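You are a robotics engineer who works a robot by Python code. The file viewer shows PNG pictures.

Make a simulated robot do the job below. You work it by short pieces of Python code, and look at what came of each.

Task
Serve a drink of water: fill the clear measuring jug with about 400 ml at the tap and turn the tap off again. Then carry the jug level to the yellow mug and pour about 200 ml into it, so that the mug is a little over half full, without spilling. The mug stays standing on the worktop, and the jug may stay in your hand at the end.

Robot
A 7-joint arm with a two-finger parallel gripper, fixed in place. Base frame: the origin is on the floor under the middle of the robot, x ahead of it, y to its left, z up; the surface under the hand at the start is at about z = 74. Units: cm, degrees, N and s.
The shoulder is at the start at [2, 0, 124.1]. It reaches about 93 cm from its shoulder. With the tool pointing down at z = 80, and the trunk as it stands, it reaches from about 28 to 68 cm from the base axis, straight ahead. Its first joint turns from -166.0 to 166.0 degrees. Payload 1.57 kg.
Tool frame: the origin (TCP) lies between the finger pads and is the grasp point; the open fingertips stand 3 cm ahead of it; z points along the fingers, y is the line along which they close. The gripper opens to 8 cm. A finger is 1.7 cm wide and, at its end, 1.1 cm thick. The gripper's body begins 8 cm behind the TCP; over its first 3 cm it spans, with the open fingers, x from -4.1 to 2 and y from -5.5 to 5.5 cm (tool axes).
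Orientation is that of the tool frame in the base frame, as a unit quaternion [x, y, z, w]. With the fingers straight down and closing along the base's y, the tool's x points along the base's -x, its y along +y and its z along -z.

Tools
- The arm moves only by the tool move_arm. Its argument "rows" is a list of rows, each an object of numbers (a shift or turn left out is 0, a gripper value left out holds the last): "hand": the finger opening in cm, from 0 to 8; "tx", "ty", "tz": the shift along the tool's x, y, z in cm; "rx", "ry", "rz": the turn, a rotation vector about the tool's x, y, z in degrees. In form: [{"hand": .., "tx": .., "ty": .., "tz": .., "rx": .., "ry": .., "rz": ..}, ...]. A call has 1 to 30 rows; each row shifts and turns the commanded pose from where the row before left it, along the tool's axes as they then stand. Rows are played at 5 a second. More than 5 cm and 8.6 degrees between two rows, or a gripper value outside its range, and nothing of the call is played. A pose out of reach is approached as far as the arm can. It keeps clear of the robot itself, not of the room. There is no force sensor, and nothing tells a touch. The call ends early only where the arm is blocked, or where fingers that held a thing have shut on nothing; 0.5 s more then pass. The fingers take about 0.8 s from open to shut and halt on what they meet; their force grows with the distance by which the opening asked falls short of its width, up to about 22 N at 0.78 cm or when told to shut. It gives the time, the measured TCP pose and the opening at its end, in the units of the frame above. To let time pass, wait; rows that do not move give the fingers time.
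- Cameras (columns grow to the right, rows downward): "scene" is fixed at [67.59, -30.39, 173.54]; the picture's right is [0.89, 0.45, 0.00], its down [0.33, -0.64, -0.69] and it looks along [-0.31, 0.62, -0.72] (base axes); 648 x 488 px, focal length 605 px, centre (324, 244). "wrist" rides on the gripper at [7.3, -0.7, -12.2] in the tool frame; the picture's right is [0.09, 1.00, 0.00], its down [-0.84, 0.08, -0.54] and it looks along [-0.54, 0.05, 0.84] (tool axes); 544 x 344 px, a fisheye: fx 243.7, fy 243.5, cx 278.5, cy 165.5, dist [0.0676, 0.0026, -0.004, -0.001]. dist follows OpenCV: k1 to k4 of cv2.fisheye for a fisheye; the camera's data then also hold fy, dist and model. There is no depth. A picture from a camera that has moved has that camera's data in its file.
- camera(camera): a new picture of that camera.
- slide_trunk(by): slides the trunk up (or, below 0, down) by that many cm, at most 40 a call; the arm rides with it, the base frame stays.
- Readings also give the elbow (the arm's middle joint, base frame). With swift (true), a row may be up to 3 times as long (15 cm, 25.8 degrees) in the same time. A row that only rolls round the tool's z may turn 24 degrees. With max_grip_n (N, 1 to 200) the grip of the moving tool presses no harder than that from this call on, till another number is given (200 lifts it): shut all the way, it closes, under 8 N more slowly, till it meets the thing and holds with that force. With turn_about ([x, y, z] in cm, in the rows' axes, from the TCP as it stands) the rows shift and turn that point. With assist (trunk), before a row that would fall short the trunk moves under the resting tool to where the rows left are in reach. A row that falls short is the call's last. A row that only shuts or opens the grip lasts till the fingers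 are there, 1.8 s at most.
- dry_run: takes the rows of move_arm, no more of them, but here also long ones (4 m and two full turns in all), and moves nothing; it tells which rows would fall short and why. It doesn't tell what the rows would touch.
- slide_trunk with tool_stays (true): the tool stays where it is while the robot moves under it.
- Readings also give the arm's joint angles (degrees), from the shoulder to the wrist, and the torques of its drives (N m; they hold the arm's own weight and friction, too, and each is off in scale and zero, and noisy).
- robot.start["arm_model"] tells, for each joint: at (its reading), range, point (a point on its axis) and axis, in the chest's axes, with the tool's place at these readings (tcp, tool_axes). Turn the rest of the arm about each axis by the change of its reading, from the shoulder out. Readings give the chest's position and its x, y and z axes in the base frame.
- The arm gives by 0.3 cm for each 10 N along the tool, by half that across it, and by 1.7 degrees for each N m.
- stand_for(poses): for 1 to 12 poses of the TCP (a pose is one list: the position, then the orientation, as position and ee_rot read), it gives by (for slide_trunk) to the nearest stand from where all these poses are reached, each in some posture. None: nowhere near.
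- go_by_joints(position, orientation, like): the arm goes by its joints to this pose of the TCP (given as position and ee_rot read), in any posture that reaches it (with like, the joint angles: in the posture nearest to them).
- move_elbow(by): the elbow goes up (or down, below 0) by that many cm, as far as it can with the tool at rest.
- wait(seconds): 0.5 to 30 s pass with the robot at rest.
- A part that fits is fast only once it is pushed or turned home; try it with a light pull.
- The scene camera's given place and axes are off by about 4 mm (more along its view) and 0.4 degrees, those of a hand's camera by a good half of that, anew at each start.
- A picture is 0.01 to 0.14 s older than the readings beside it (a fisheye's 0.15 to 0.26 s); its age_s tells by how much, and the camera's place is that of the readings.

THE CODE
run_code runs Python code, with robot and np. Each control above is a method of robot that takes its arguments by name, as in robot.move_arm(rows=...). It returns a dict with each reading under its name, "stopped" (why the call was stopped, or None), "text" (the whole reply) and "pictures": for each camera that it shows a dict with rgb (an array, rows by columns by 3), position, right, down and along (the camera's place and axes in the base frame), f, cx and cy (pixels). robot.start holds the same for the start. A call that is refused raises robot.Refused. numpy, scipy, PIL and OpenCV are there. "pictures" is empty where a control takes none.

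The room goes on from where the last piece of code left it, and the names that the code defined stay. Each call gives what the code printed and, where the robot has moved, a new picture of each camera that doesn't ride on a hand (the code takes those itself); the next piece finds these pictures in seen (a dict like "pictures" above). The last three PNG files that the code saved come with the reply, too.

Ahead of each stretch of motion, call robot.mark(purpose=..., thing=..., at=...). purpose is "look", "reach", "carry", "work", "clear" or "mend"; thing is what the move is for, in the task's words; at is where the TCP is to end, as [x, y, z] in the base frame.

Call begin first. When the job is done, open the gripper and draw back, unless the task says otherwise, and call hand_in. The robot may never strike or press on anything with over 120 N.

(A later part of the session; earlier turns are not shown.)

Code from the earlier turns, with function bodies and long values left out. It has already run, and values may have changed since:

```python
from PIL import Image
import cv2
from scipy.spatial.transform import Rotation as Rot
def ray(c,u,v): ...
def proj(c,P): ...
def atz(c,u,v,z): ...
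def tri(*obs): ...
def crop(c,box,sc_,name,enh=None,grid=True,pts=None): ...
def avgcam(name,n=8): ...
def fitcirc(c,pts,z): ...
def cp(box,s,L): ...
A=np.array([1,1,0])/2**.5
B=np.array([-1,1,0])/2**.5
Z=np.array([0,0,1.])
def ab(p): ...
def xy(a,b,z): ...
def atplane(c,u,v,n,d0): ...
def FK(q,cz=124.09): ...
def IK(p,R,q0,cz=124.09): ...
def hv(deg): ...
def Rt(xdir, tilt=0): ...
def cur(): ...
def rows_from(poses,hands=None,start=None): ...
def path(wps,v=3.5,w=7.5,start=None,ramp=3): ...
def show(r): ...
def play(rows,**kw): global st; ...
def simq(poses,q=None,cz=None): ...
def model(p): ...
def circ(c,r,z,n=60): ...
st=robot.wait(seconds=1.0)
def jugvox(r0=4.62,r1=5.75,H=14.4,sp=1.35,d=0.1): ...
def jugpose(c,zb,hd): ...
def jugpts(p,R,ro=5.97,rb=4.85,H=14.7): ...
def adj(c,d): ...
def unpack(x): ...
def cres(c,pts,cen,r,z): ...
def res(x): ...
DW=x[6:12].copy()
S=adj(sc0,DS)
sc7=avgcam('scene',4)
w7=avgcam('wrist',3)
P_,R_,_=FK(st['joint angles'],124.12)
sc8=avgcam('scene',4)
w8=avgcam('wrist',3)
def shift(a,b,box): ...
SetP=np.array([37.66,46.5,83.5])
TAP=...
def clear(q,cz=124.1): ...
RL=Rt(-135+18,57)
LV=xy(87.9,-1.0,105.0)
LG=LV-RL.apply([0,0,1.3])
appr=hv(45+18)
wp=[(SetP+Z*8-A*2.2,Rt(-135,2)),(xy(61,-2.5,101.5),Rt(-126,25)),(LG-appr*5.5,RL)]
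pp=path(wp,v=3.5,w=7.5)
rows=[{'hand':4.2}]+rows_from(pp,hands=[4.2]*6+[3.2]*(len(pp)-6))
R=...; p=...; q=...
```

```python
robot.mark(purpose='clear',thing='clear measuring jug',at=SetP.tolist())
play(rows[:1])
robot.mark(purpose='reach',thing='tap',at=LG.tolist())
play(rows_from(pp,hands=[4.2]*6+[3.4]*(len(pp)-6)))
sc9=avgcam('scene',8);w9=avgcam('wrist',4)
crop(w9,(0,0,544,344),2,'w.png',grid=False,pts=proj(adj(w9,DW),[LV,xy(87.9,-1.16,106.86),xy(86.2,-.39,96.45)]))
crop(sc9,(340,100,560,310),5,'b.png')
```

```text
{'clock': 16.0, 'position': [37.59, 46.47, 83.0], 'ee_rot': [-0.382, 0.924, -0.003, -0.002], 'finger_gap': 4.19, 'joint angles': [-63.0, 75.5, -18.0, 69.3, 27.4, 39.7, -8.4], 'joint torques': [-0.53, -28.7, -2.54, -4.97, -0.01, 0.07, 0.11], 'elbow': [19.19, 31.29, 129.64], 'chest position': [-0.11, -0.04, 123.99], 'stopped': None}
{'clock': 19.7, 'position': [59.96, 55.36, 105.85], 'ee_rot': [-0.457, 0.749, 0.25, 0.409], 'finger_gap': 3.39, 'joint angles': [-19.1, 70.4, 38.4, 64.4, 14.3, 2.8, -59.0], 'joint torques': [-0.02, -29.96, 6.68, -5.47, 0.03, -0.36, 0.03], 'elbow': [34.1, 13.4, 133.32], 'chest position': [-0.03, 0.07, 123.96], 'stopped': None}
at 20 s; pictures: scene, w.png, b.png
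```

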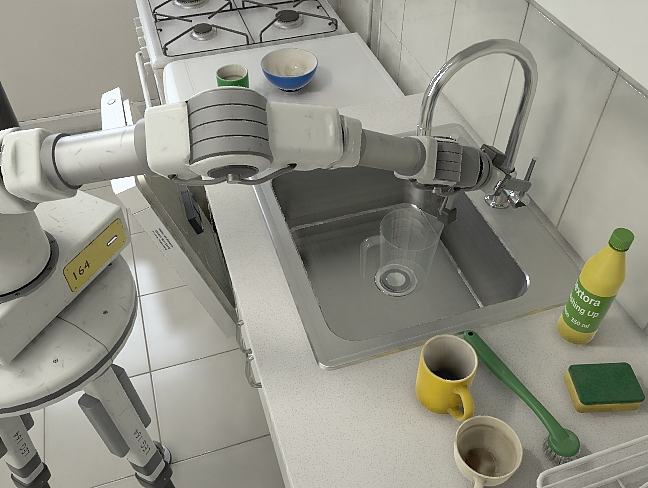

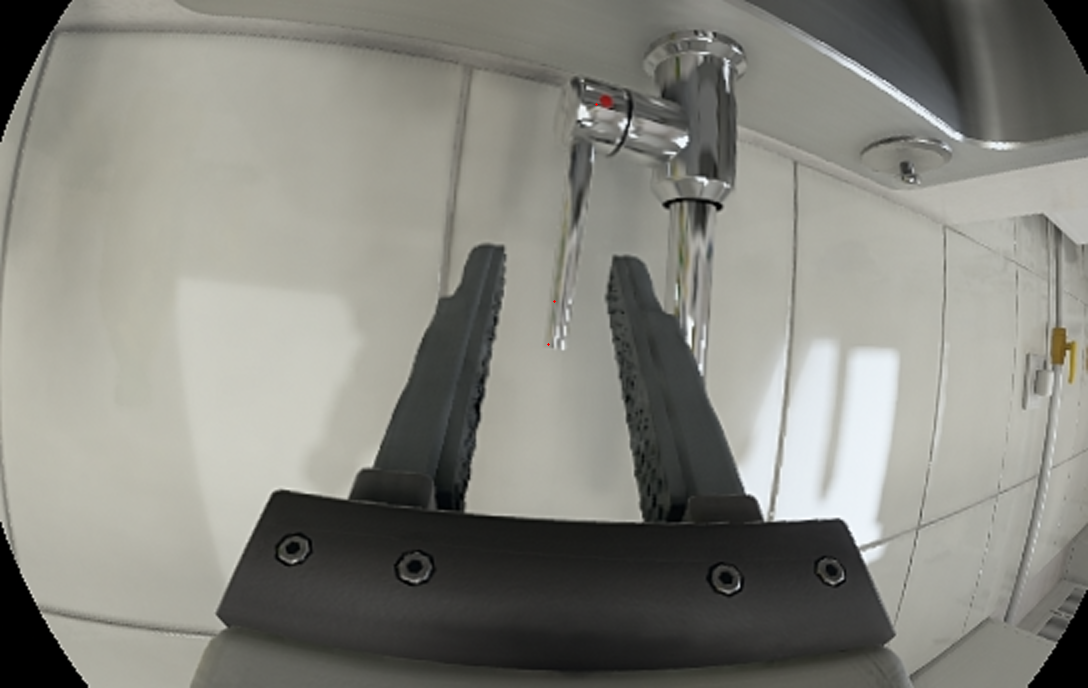

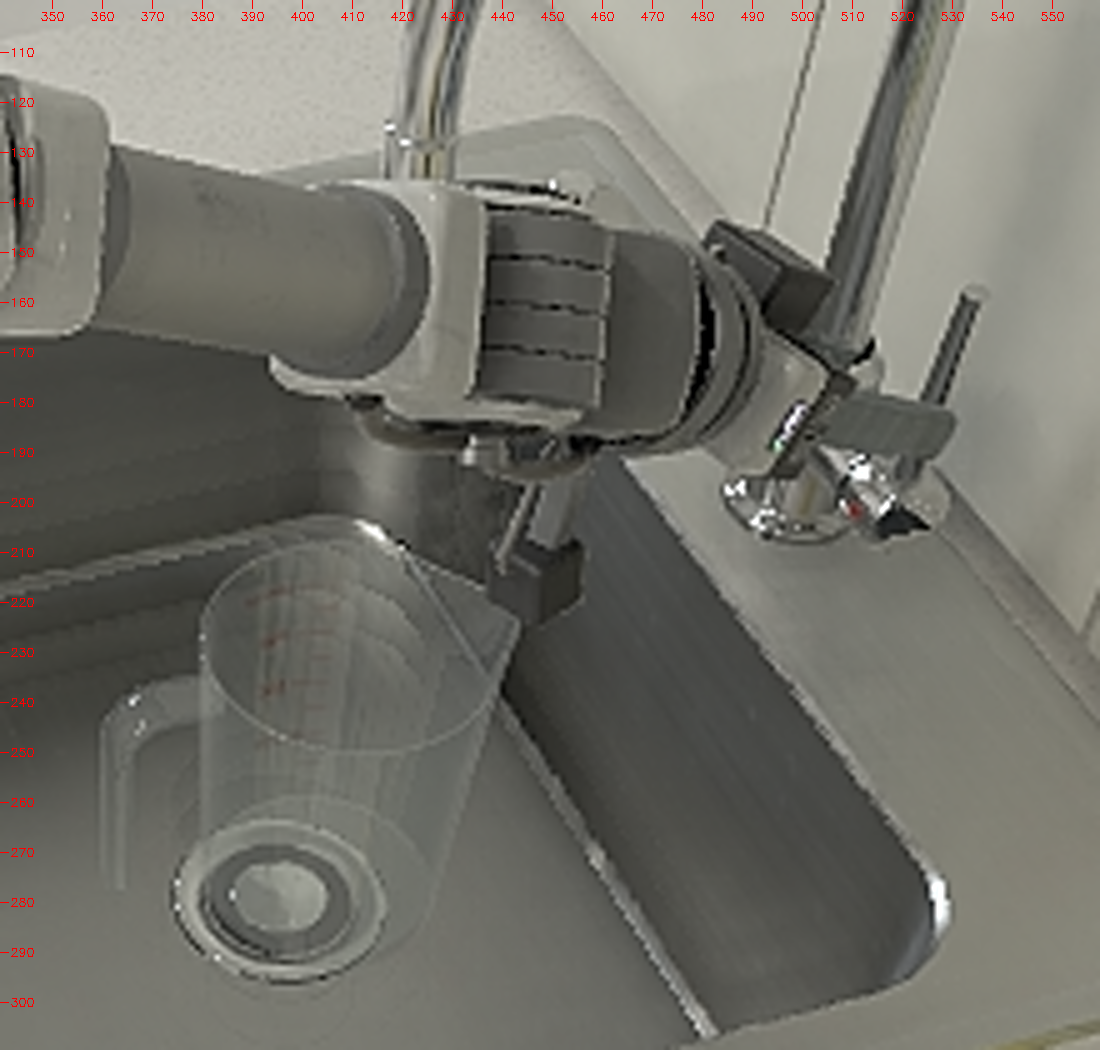

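```python
W9=adj(w9,DW)
for n,o in dict(top=((S,534.3,158.3),(W9,278,174)),dot=((S,510,201.3),(W9,302.7,50.7)),lb=((S,520.5,195),(W9,291,69)),ring=((S,507.3,167.5),(W9,346.5,103.5))).items():
    p,e=tri(*o);print(n,ab(p),e)
print('hubring',ab(atplane(W9,307,60,A,88.1)),'hubend',ab(atplane(W9,283,54,A,88.1)))
crop(w9,(255,5,385,185),6,'a.png')
rim9=cp((340,100),5,[(200,635),(225,572),(290,535),(495,690),(445,735),(370,756),(290,742),(225,700)])
print(fitcirc(S,rim9,74+14.86))
JS=fitcirc(S,rim9,74+14.86)[0][:2];print(ab(np.r_[JS,0]))
def rin(h): return 4.64+(5.78-4.64)*h/14.86
def vol(h,h0=.3): 
    a,b=rin(h0),rin(h);return np.pi*(h-h0)*(a*a+a*b+b*b)/3
from scipy.optimize import brentq
hs={v:brentq(lambda h:vol(h)-v,0,20) for v in range(0,1100,100)}
for v,h in hs.items(): print(v,round(h,2),proj(S,np.r_[JS,74+h]+hv(128)*(rin(h)+.2))[0])
im=sc9['rgb'];red=im[...,0]-im[...,1]
print([(r_,round(float(red[r_,399:406].mean()),1)) for r_ in range(213,262)])
crop(sc9,(355,200,450,300),11,'b.png',enh=(50,160))
```

```text
top [ 87.88  -0.97 106.92] [0.24, 0.24]
dot [86.68  0.22 95.88] [0.08, 0.08]
lb [88.45 -0.04 97.14] [0.03, 0.03]
ring [88.4   6.05 99.32] [0.31, 0.31]
hubring [88.1   1.43 96.01] hubend [88.1  -1.05 96.  ]
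(array([44.82, 53.2 ,  6.14]), np.float64(0.2051824362770649))
[69.31  5.92  0.  ]
0 0.3 [396.44 258.85]
100 1.73 [396.86 254.11]
200 3.1 [397.28 249.51]
300 4.41 [397.68 245.04]
400 5.67 [398.07 240.68]
500 6.88 [398.45 236.43]
600 8.05 [398.82 232.28]
700 9.19 [399.19 228.22]
800 10.28 [399.54 224.24]
900 11.35 [399.89 220.33]
1000 12.38 [400.24 216.49]
[(213, -0.9), (214, -0.7), (215, -0.0), (216, 1.7), (217, 2.4), (218, 1.3), (219, 0.0), (220, 0.8), (221, 1.6), (222, 1.2), (223, 0.0), (224, 0.0), (225, 1.6), (226, 3.1), (227, 2.0), (228, 0.3), (229, -0.1), (230, 0.8), (231, 1.6), (232, 0.6), (233, -0.7), (234, -0.6), (235, 1.2), (236, 3.0), (237, 1.7), (238, -0.1), (239, -0.2), (240, 0.7), (241, 1.8), (242, 0.8), (243, -0.7), (244, -0.9), (245, 0.2), (246, 1.6), (247, 1.3), (248, -0.1), (249, -1.3), (250, -1.5), (251, -1.3), (252, -0.9), (253, -1.4), (254, -1.9), (255, -2.1), (256, -2.1), (257, -1.7), (258, -1.9), (259, -2.0), (260, -2.2), (261, -2.1)]
at 20 s; pictures: a.png, b.png
```

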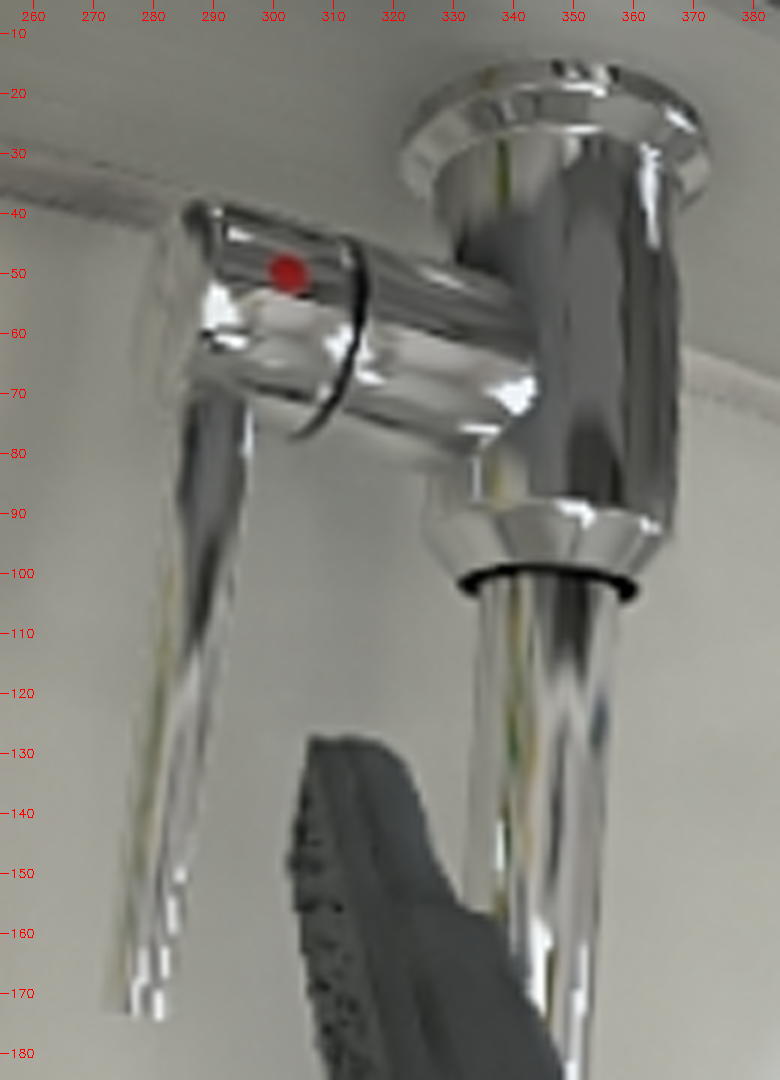

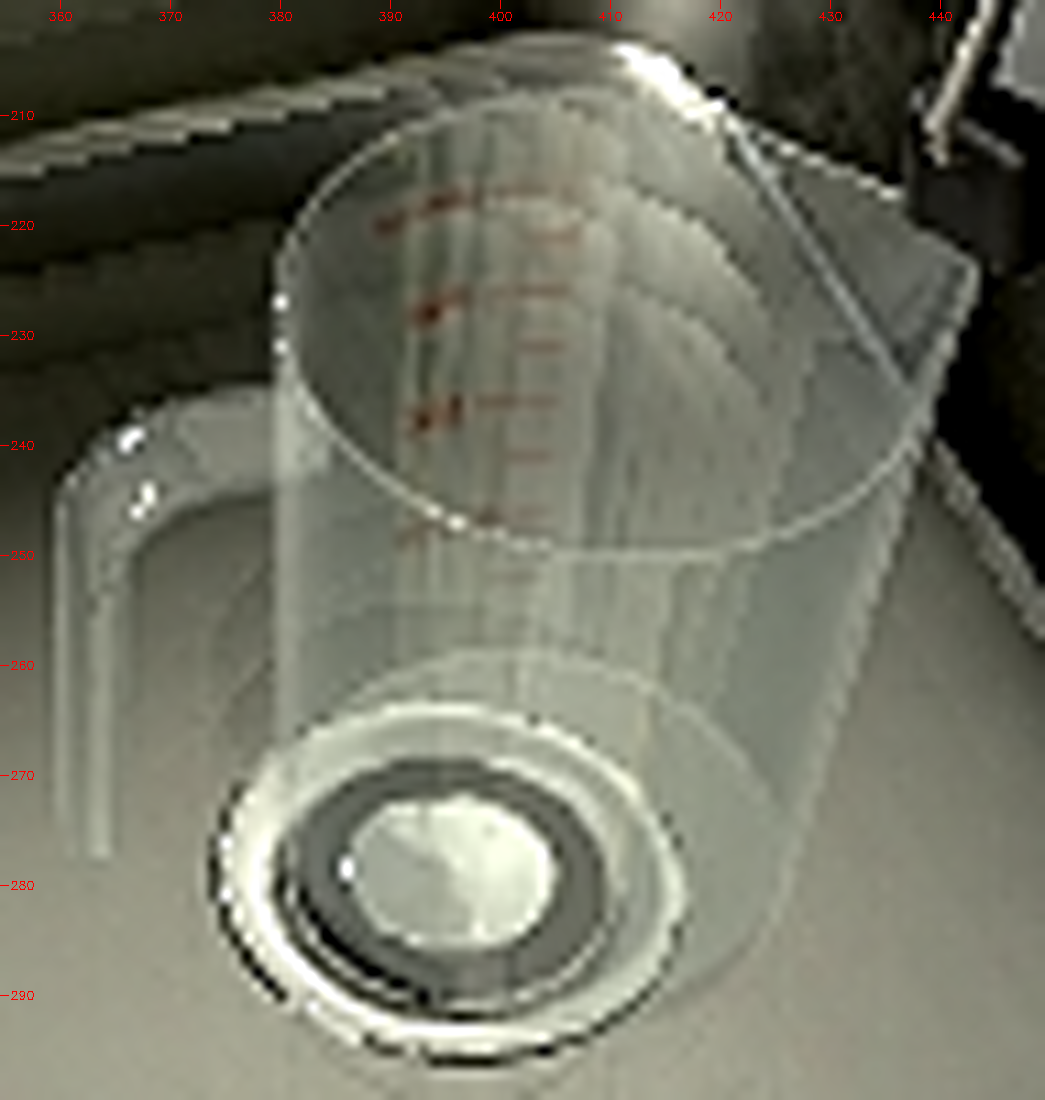

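```python
LV=xy(88.05,-0.65,104.8);LG=LV-RL.apply([0,0,1.3])
robot.mark(purpose='reach',thing='tap',at=LG.tolist())
pp=path([(LG,RL)],v=2,ramp=2)
play(rows_from(pp)+[{'hand':0}],max_grip_n=12)
tq0=np.array(st['joint torques'])
sc10=avgcam('scene',6);w10=avgcam('wrist',2)
crop(w10,(200,0,420,220),4,'a.png')
crop(sc10,(340,100,560,310),5,'b.png')
```

```text
{'clock': 22.1, 'position': [62.37, 60.76, 105.36], 'ee_rot': [-0.459, 0.751, 0.247, 0.406], 'finger_gap': 1.26, 'joint angles': [-31.7, 78.2, 27.5, 39.4, 15.8, 14.8, -51.2], 'joint torques': [-1.47, -31.48, 4.73, -6.62, 0.14, 0.04, -0.06], 'elbow': [32.02, 20.07, 128.54], 'chest position': [0.01, 0.06, 123.96], 'stopped': None}
at 22 s; pictures: scene, a.png, b.png
```

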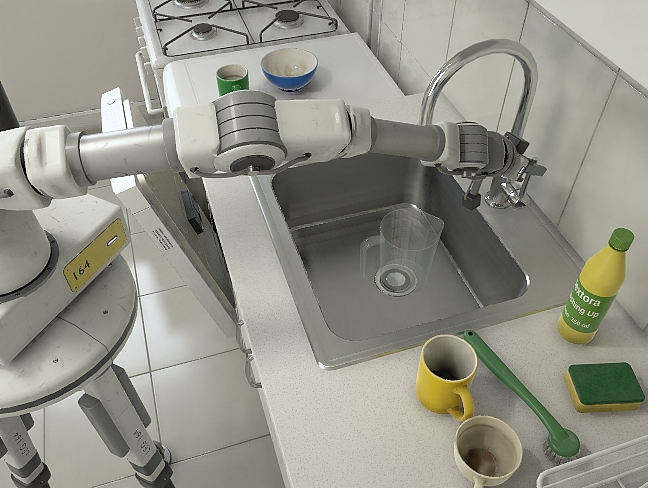

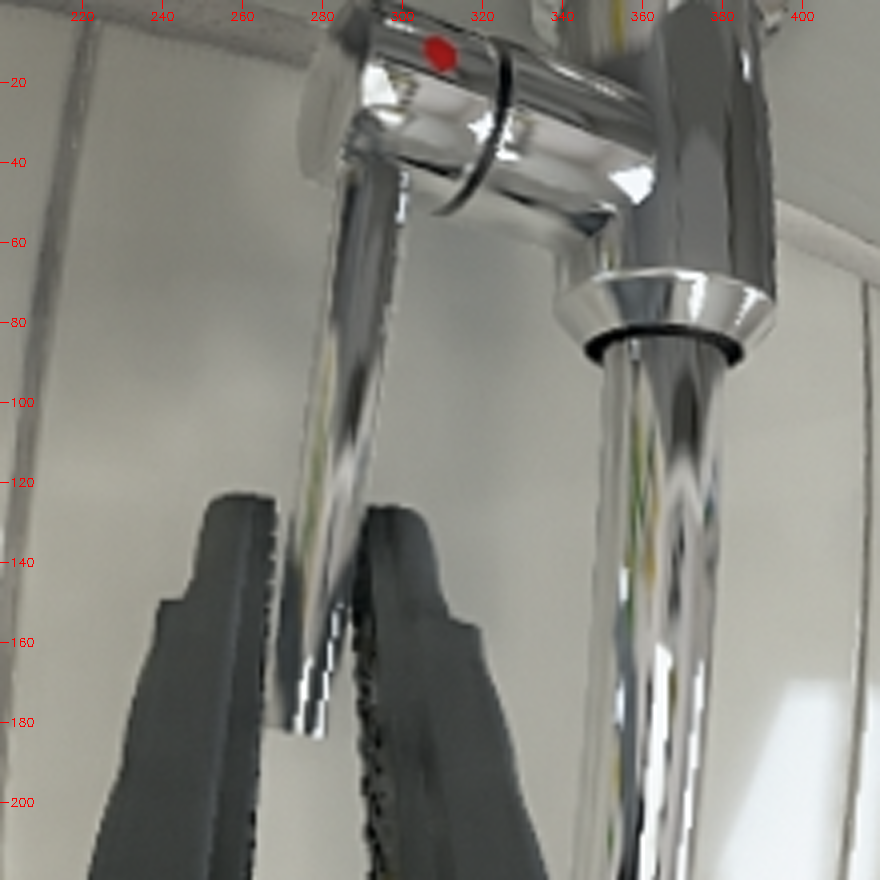

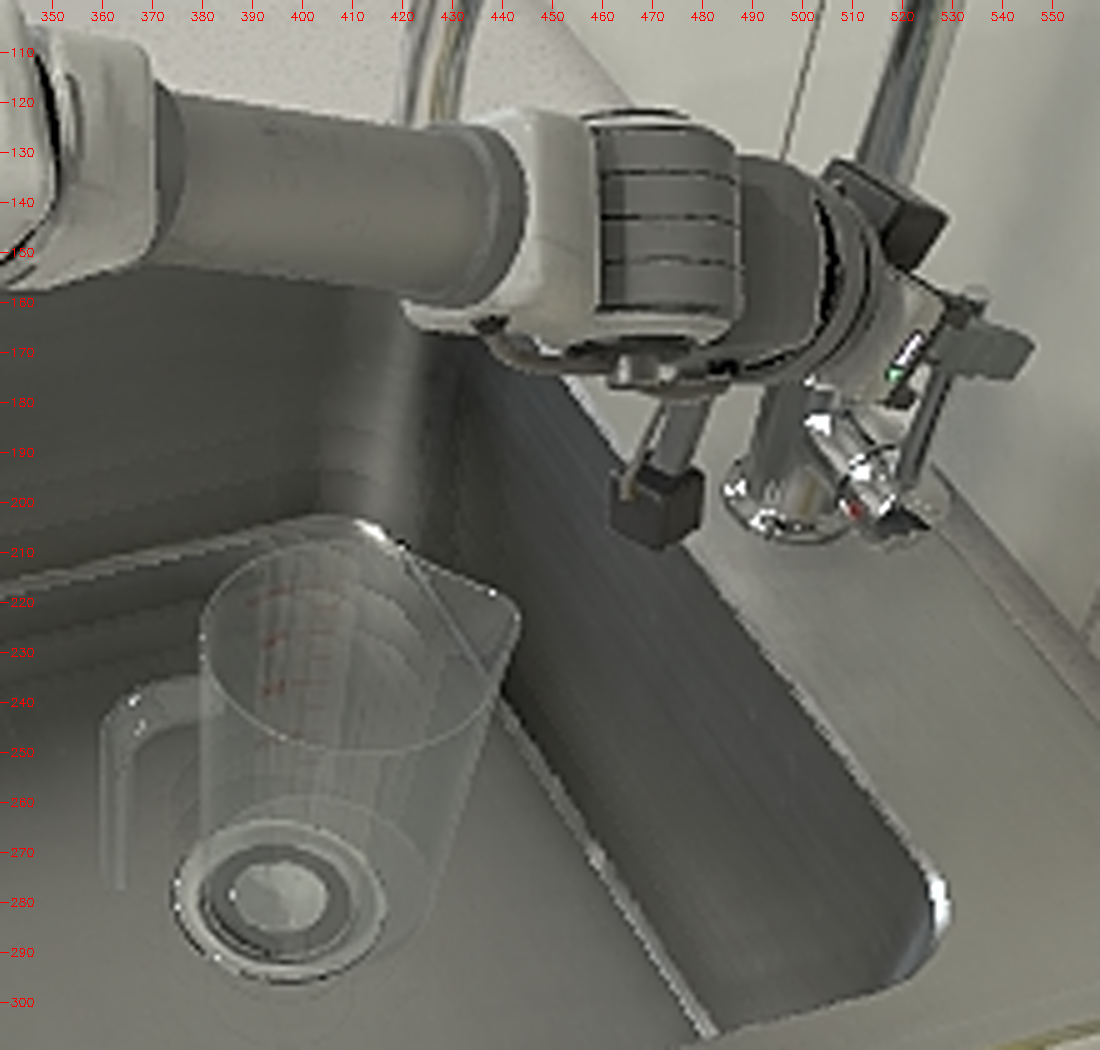

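```python
L0=(cur()[0],RL);HINGE=xy(88.2,0.8,95.9);lev=0.0
def levpose(a):
    Q=Rot.from_rotvec(A*np.radians(a));return (HINGE+Q.apply(L0[0]-HINGE),Q*L0[1])
def lever_to(a,n):
    global lev
    ps=[levpose(x) for x in np.linspace(lev,a,n+1)[1:]]
    r=play(rows_from(ps,start=levpose(lev)));lev=a;return r
def jugview(c,name,ref=None,vs=(100,200,300,400)):
    box=(365,195,450,300);x0,y0,x1,y1=box;k=8
    a=c['rgb'][y0:y1,x0:x1].astype(np.float32);b=(ref or sc10)['rgb'][y0:y1,x0:x1]
    i1=np.clip((a-50)*255/120,0,255);i2=np.clip(128+(a-b)*6,0,255)
    o=[cv2.resize(i,None,fx=k,fy=k,interpolation=cv2.INTER_CUBIC).clip(0,255).astype(np.uint8).copy() for i in (i1,i2)]
    for v in vs:
        for u,w_ in proj(S,circ(JS,rin(hs[v]),74+hs[v],25)): cv2.circle(o[1],(int((u-x0+.5)*k),int((w_-y0+.5)*k)),1,(255,0,0) if v%200==0 else (0,0,255),-1)
    Image.fromarray(np.hstack(o)).save(name)
robot.mark(purpose='work',thing='tap',at=levpose(5)[0].tolist())
lever_to(5,3)
c1=robot.camera(camera='scene')['pictures']['scene'];w11=robot.camera(camera='wrist')['pictures']['wrist']
crop(w11,(200,0,420,220),4,'a.png');jugview(c1,'b.png')
```

```text
{'clock': 23.2, 'position': [62.31, 60.75, 105.27], 'ee_rot': [-0.443, 0.752, 0.286, 0.396], 'finger_gap': 1.17, 'joint angles': [-30.1, 80.0, 30.5, 37.8, 22.2, 17.2, -57.1], 'joint torques': [4.76, -29.49, -0.2, -7.81, -0.04, -0.83, 0.3], 'elbow': [32.14, 19.53, 127.62], 'chest position': [-0.01, 0.01, 124.09], 'stopped': None}
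at 23 s; pictures: scene, a.png, b.png
```

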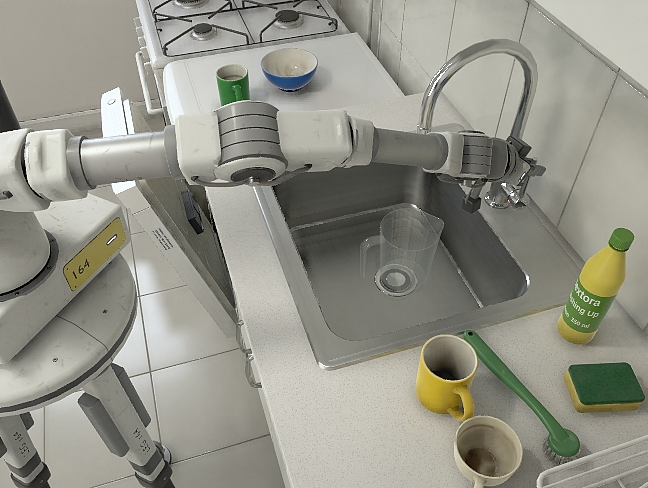

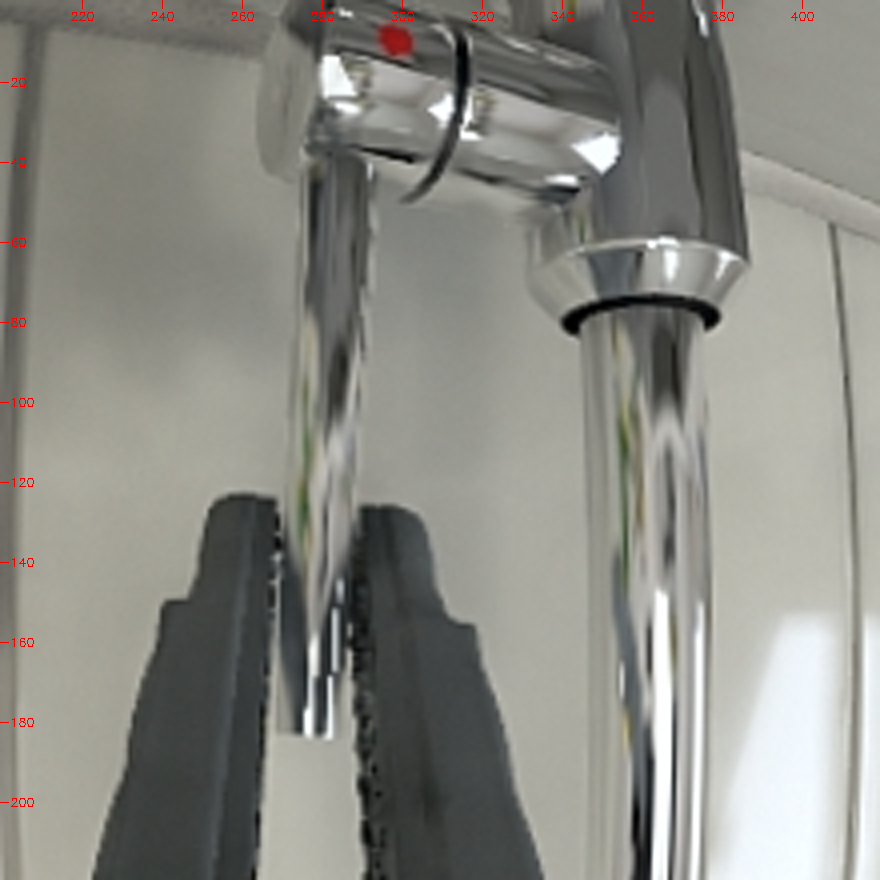

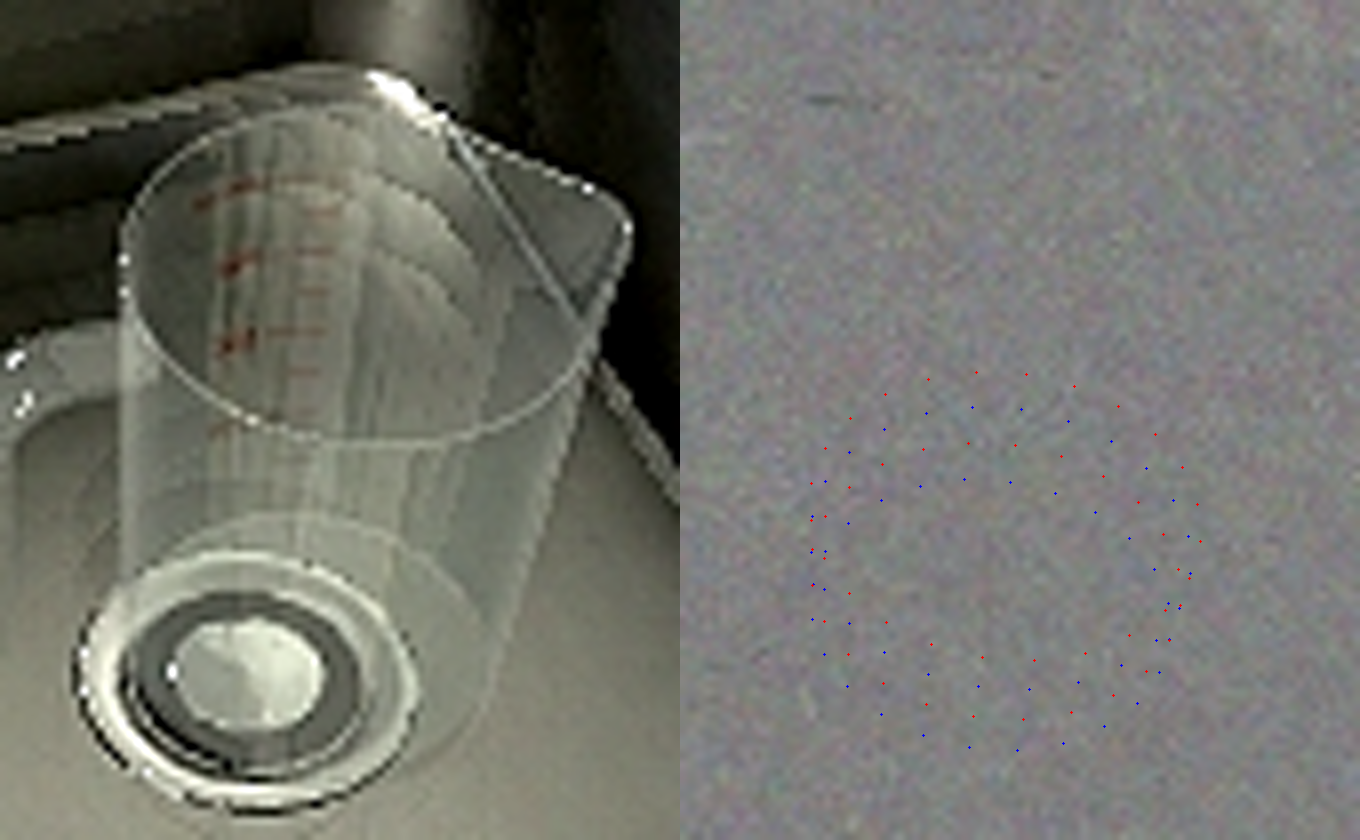

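```python
off=np.zeros(3)
def lever_go(a,o,n):
    global lev,off
    f=lambda t:(lambda P:(P[0]+off+(o-off)*t,P[1]))(levpose(lev+(a-lev)*t))
    r=play(rows_from([f(t) for t in np.linspace(0,1,n+1)[1:]],start=f(0)));lev=a;off=np.array(o);print('tcp',ab(cur()[0])-ab(L0[0]));return r
lever_go(5,-0.6*B,3)
c1=robot.camera(camera='scene')['pictures']['scene'];w11=robot.camera(camera='wrist')['pictures']['wrist']
crop(w11,(200,0,420,220),4,'a.png');jugview(c1,'b.png')
```

```text
{'clock': 24.0, 'position': [62.31, 60.73, 105.26], 'ee_rot': [-0.444, 0.751, 0.288, 0.394], 'finger_gap': 1.16, 'joint angles': [-29.9, 80.4, 31.0, 37.3, 22.1, 17.8, -57.6], 'joint torques': [10.06, -24.86, -4.01, -8.06, -0.38, -1.43, 0.21], 'elbow': [32.38, 19.63, 127.39], 'chest position': [-0.07, 0.05, 124.12], 'stopped': None}
tcp [-0.06  0.02 -0.1 ]
at 24 s; pictures: scene, a.png, b.png
```

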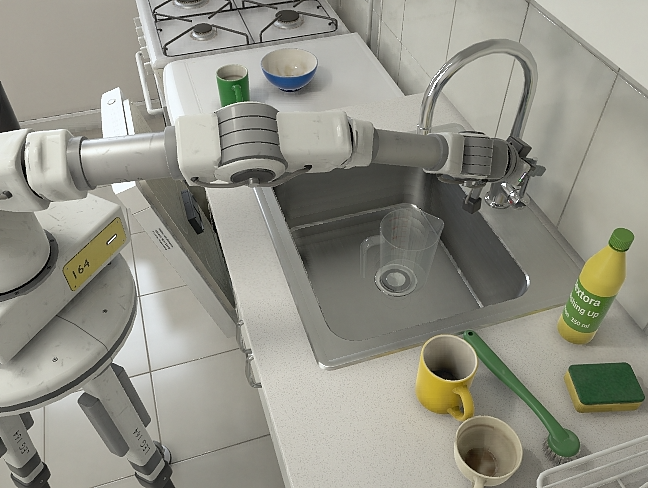

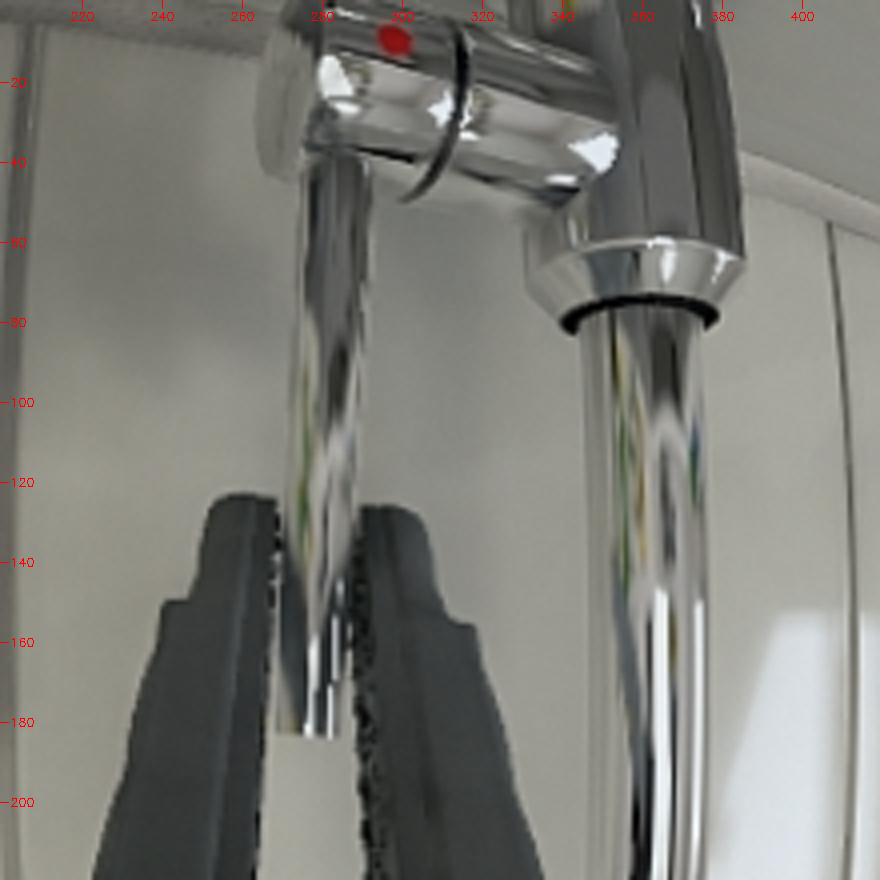

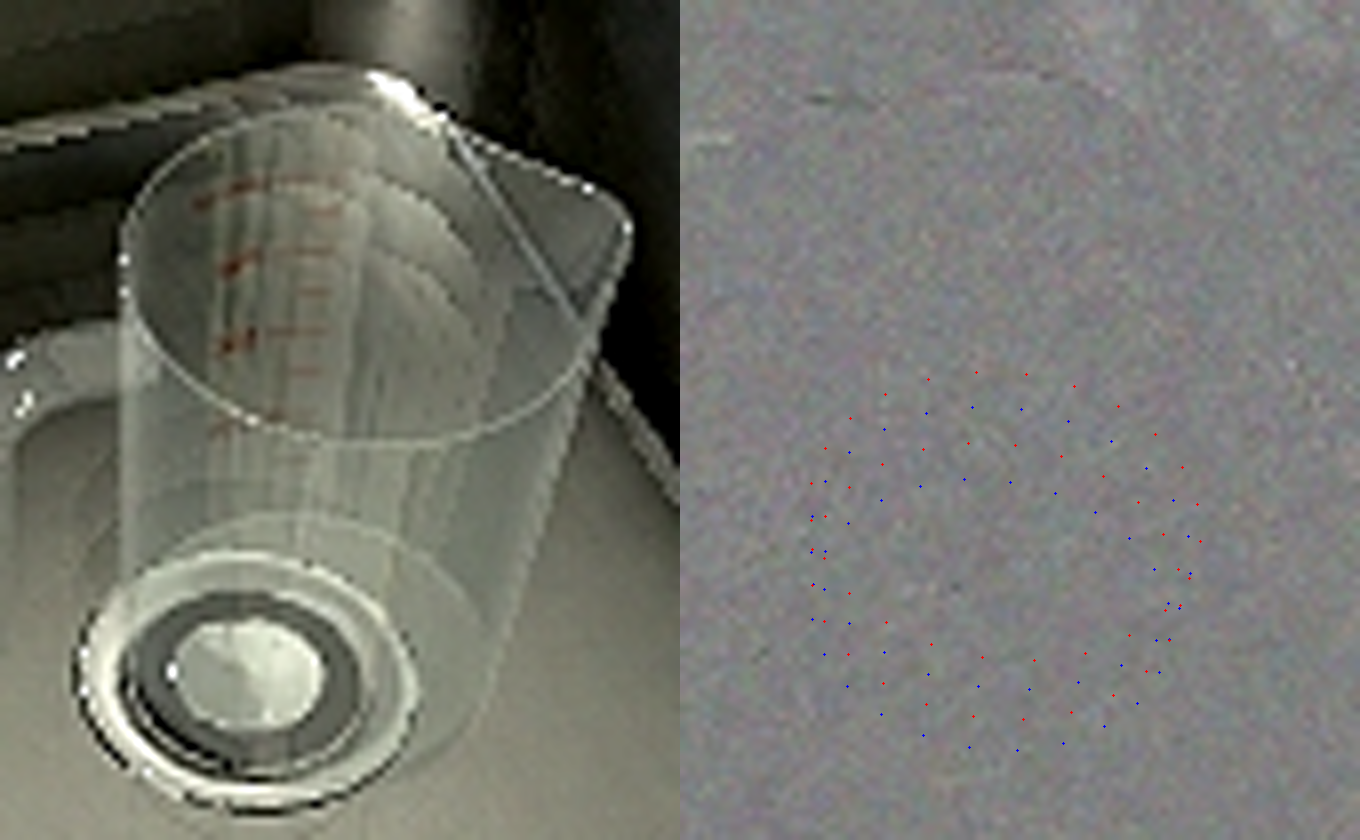

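```python
gp=lambda P:P[0]+P[1].apply([0,0,1.3])
o5=gp(L0)-gp(levpose(5))-0.1*B
L1=(levpose(5)[0]+o5,levpose(5)[1])
def fpose(a):
    Q=Rot.from_rotvec(-B*np.radians(a));return (HINGE+Q.apply(L1[0]-HINGE),Q*L1[1])
robot.mark(purpose='work',thing='tap',at=fpose(6)[0].tolist())
startp=(levpose(5)[0]+off,levpose(5)[1])
play(rows_from([L1,fpose(2),fpose(4),fpose(6)],start=startp));fa=6.
print('tcp',ab(cur()[0])-ab(L0[0]))
c1=robot.camera(camera='scene')['pictures']['scene'];w11=robot.camera(camera='wrist')['pictures']['wrist']
crop(w11,(200,0,420,220),4,'a.png');jugview(c1,'b.png')
```

```text
{'clock': 25.4, 'position': [61.74, 60.22, 105.14], 'ee_rot': [-0.435, 0.726, 0.295, 0.444], 'finger_gap': 1.13, 'joint angles': [-22.1, 81.7, 47.1, 48.8, 19.5, 4.9, -71.7], 'joint torques': [-1.46, -28.37, 6.98, -1.82, 0.15, 0.51, 0.29], 'elbow': [34.77, 16.19, 127.14], 'chest position': [0.09, 0.07, 124.23], 'stopped': None}
tcp [-0.83  0.06 -0.22]
at 26 s; pictures: scene, a.png, b.png
```

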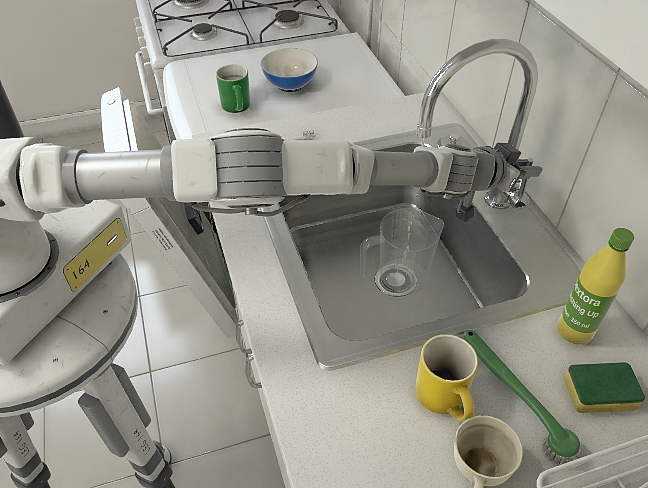

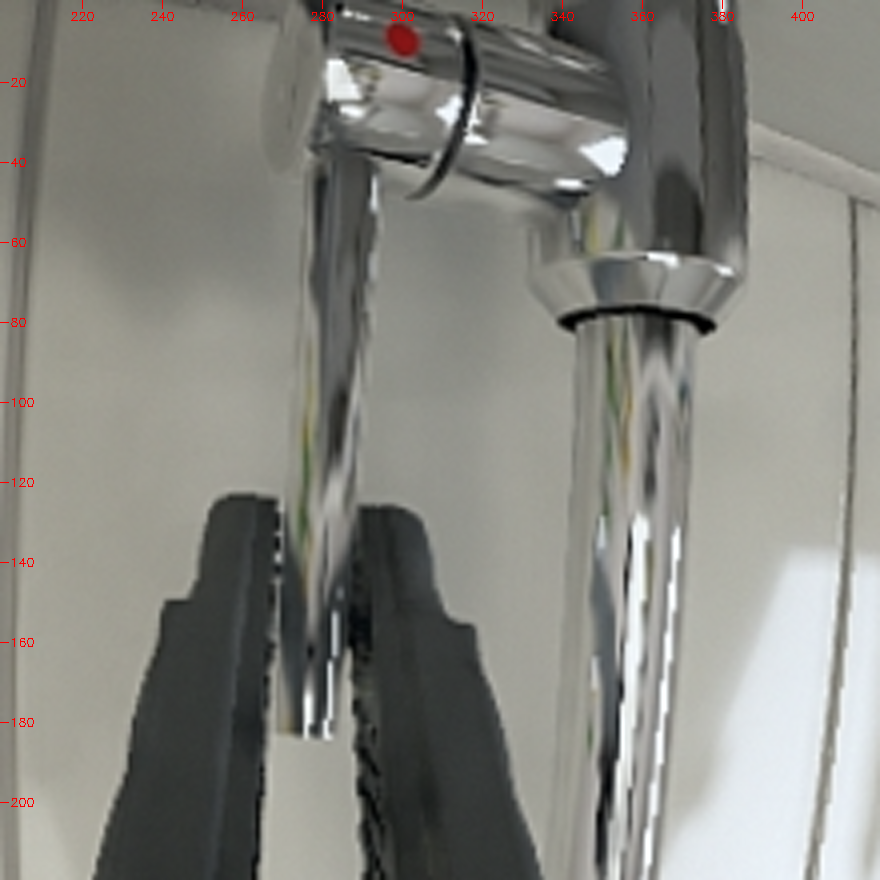

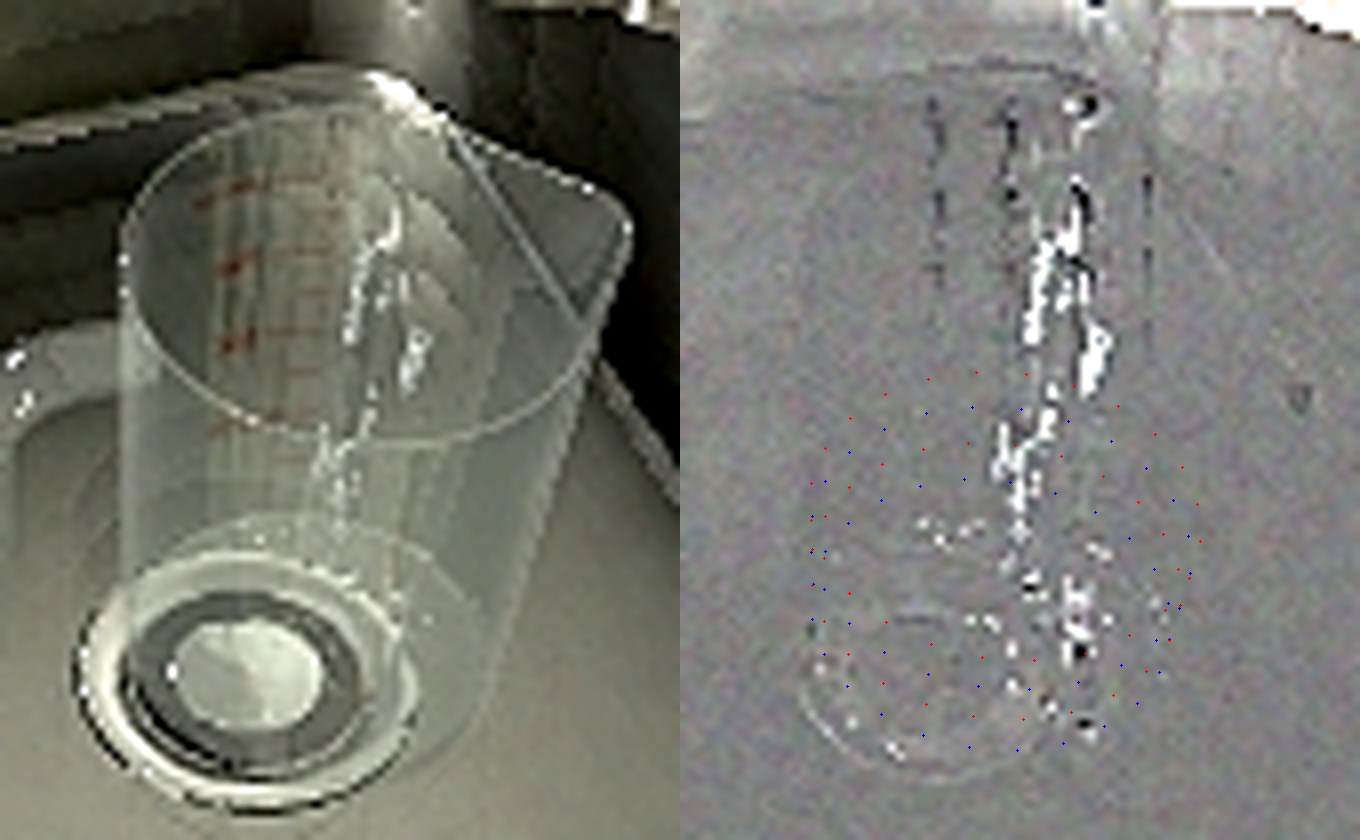

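```python
r=robot.camera(camera='scene');c2=r['pictures']['scene'];print({k:v for k,v in r.items() if k!='pictures'})
jugview(c2,'b.png')
```

```text
{'stopped': None, 'text': 'taken', 'taken': ''}
at 30 s; pictures: b.png
```

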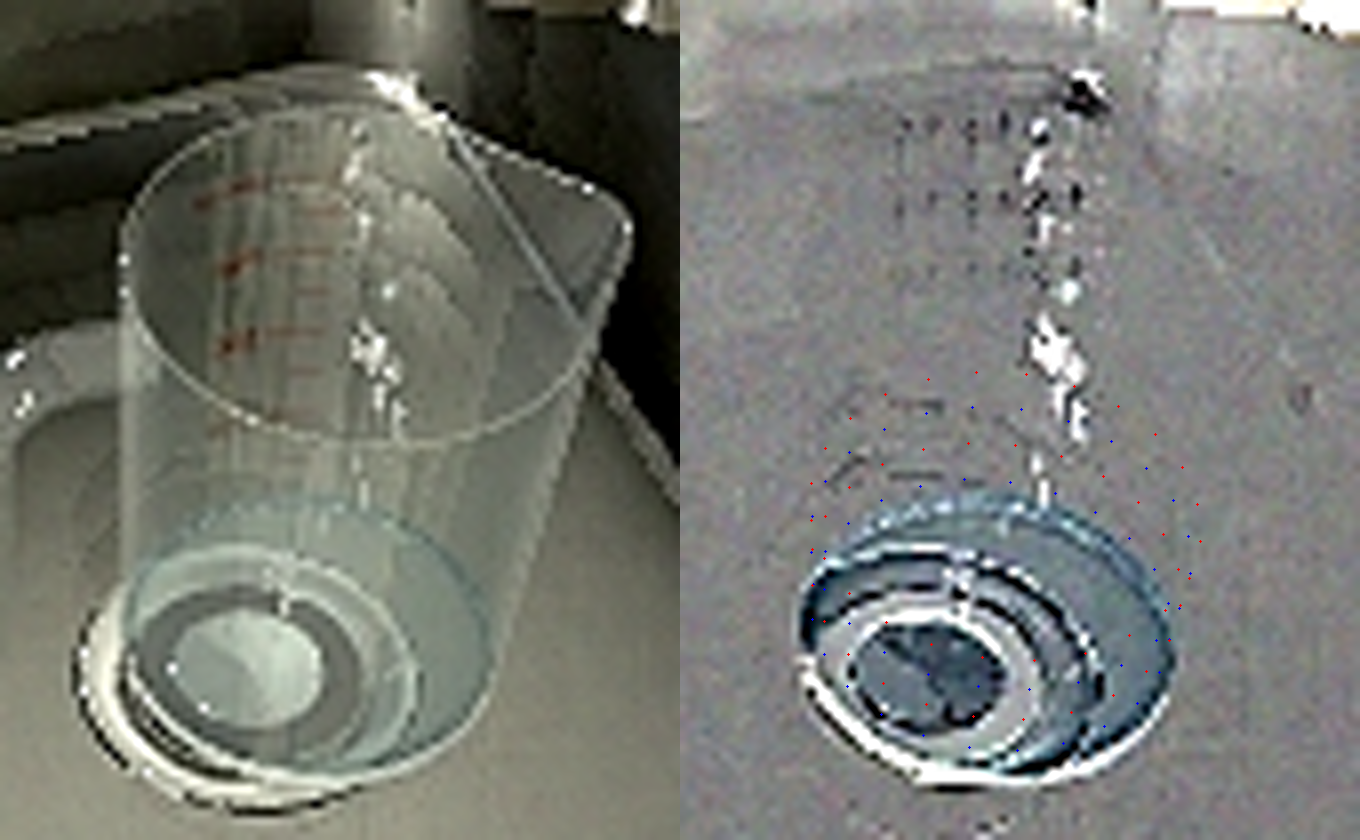

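```python
vv=np.arange(0,700,100);rowv=np.array([proj(S,circ(JS,rin(hs[v]),74+hs[v],90))[:,1].min()-0.1 for v in vv])
def level(c):
    a=c['rgb'][225:275,398:409].astype(float);b=sc10['rgb'][225:275,398:409]
    d=np.median((a[...,2]-a[...,0])-(b[...,2]-b[...,0]),axis=1)
    i=np.argmax((d[:-1]>4)&(d[1:]>4));th=d[i:i+5].max()/2
    j=max(i-3,0)
    while d[j+1]<th:j+=1
    row=225+j+(th-d[j])/(d[j+1]-d[j]+1e-9)
    return float(np.interp(-row,-rowv,vv)),row,th
log=[]
for k in range(6):
    st=robot.wait(seconds=1.0);c=robot.camera(camera='scene')['pictures']['scene'];L=level(c);log.append((st['clock'],L[0]));print(st['clock'],np.round(L,1))
    if L[0]>250:break
jugview(c,'b.png')
```

```text
35.4 [107.  254.    3.4]
37.1 [113.9 253.7   3.2]
38.7 [120.4 253.4   3.3]
40.3 [138.1 252.6   3.5]
42.0 [151.1 252.    3.2]
43.6 [164.5 251.4   3.8]
at 44 s; pictures: scene, b.png
```

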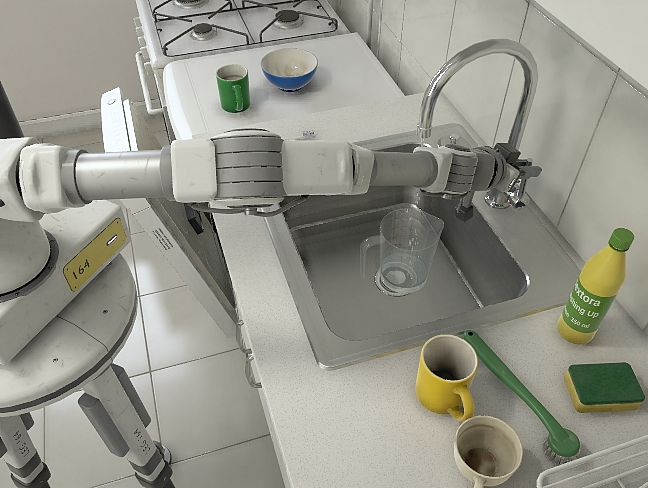

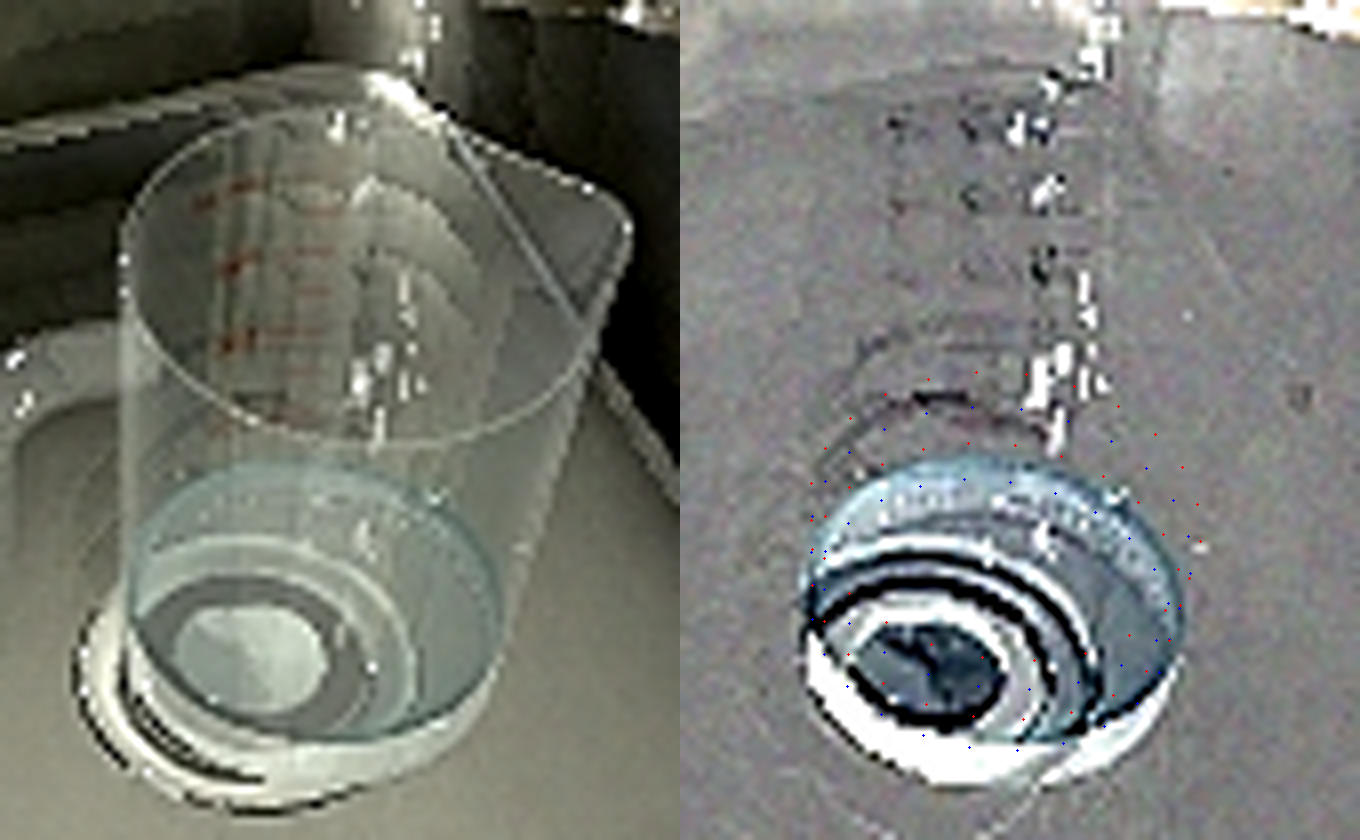

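```python
for k in range(8):
    st=robot.wait(seconds=2.0);c=robot.camera(camera='scene')['pictures']['scene'];L=level(c);log.append((st['clock'],L[0]));print(st['clock'],np.round(L,1))
    if st['clock']>65:break
print(np.polyfit(*np.array(log).T,1))
jugview(c,'b.png')
```

```text
50.2 [213.  249.2   4.4]
52.9 [232.9 248.3   4.2]
55.5 [248.  247.6   4.7]
58.2 [280.6 246.1   4.5]
60.9 [295.3 245.5   6.1]
63.5 [320.8 244.4   5.8]
66.2 [339.9 243.5   5.5]
[   7.72 -172.87]
at 67 s; pictures: scene, b.png
```

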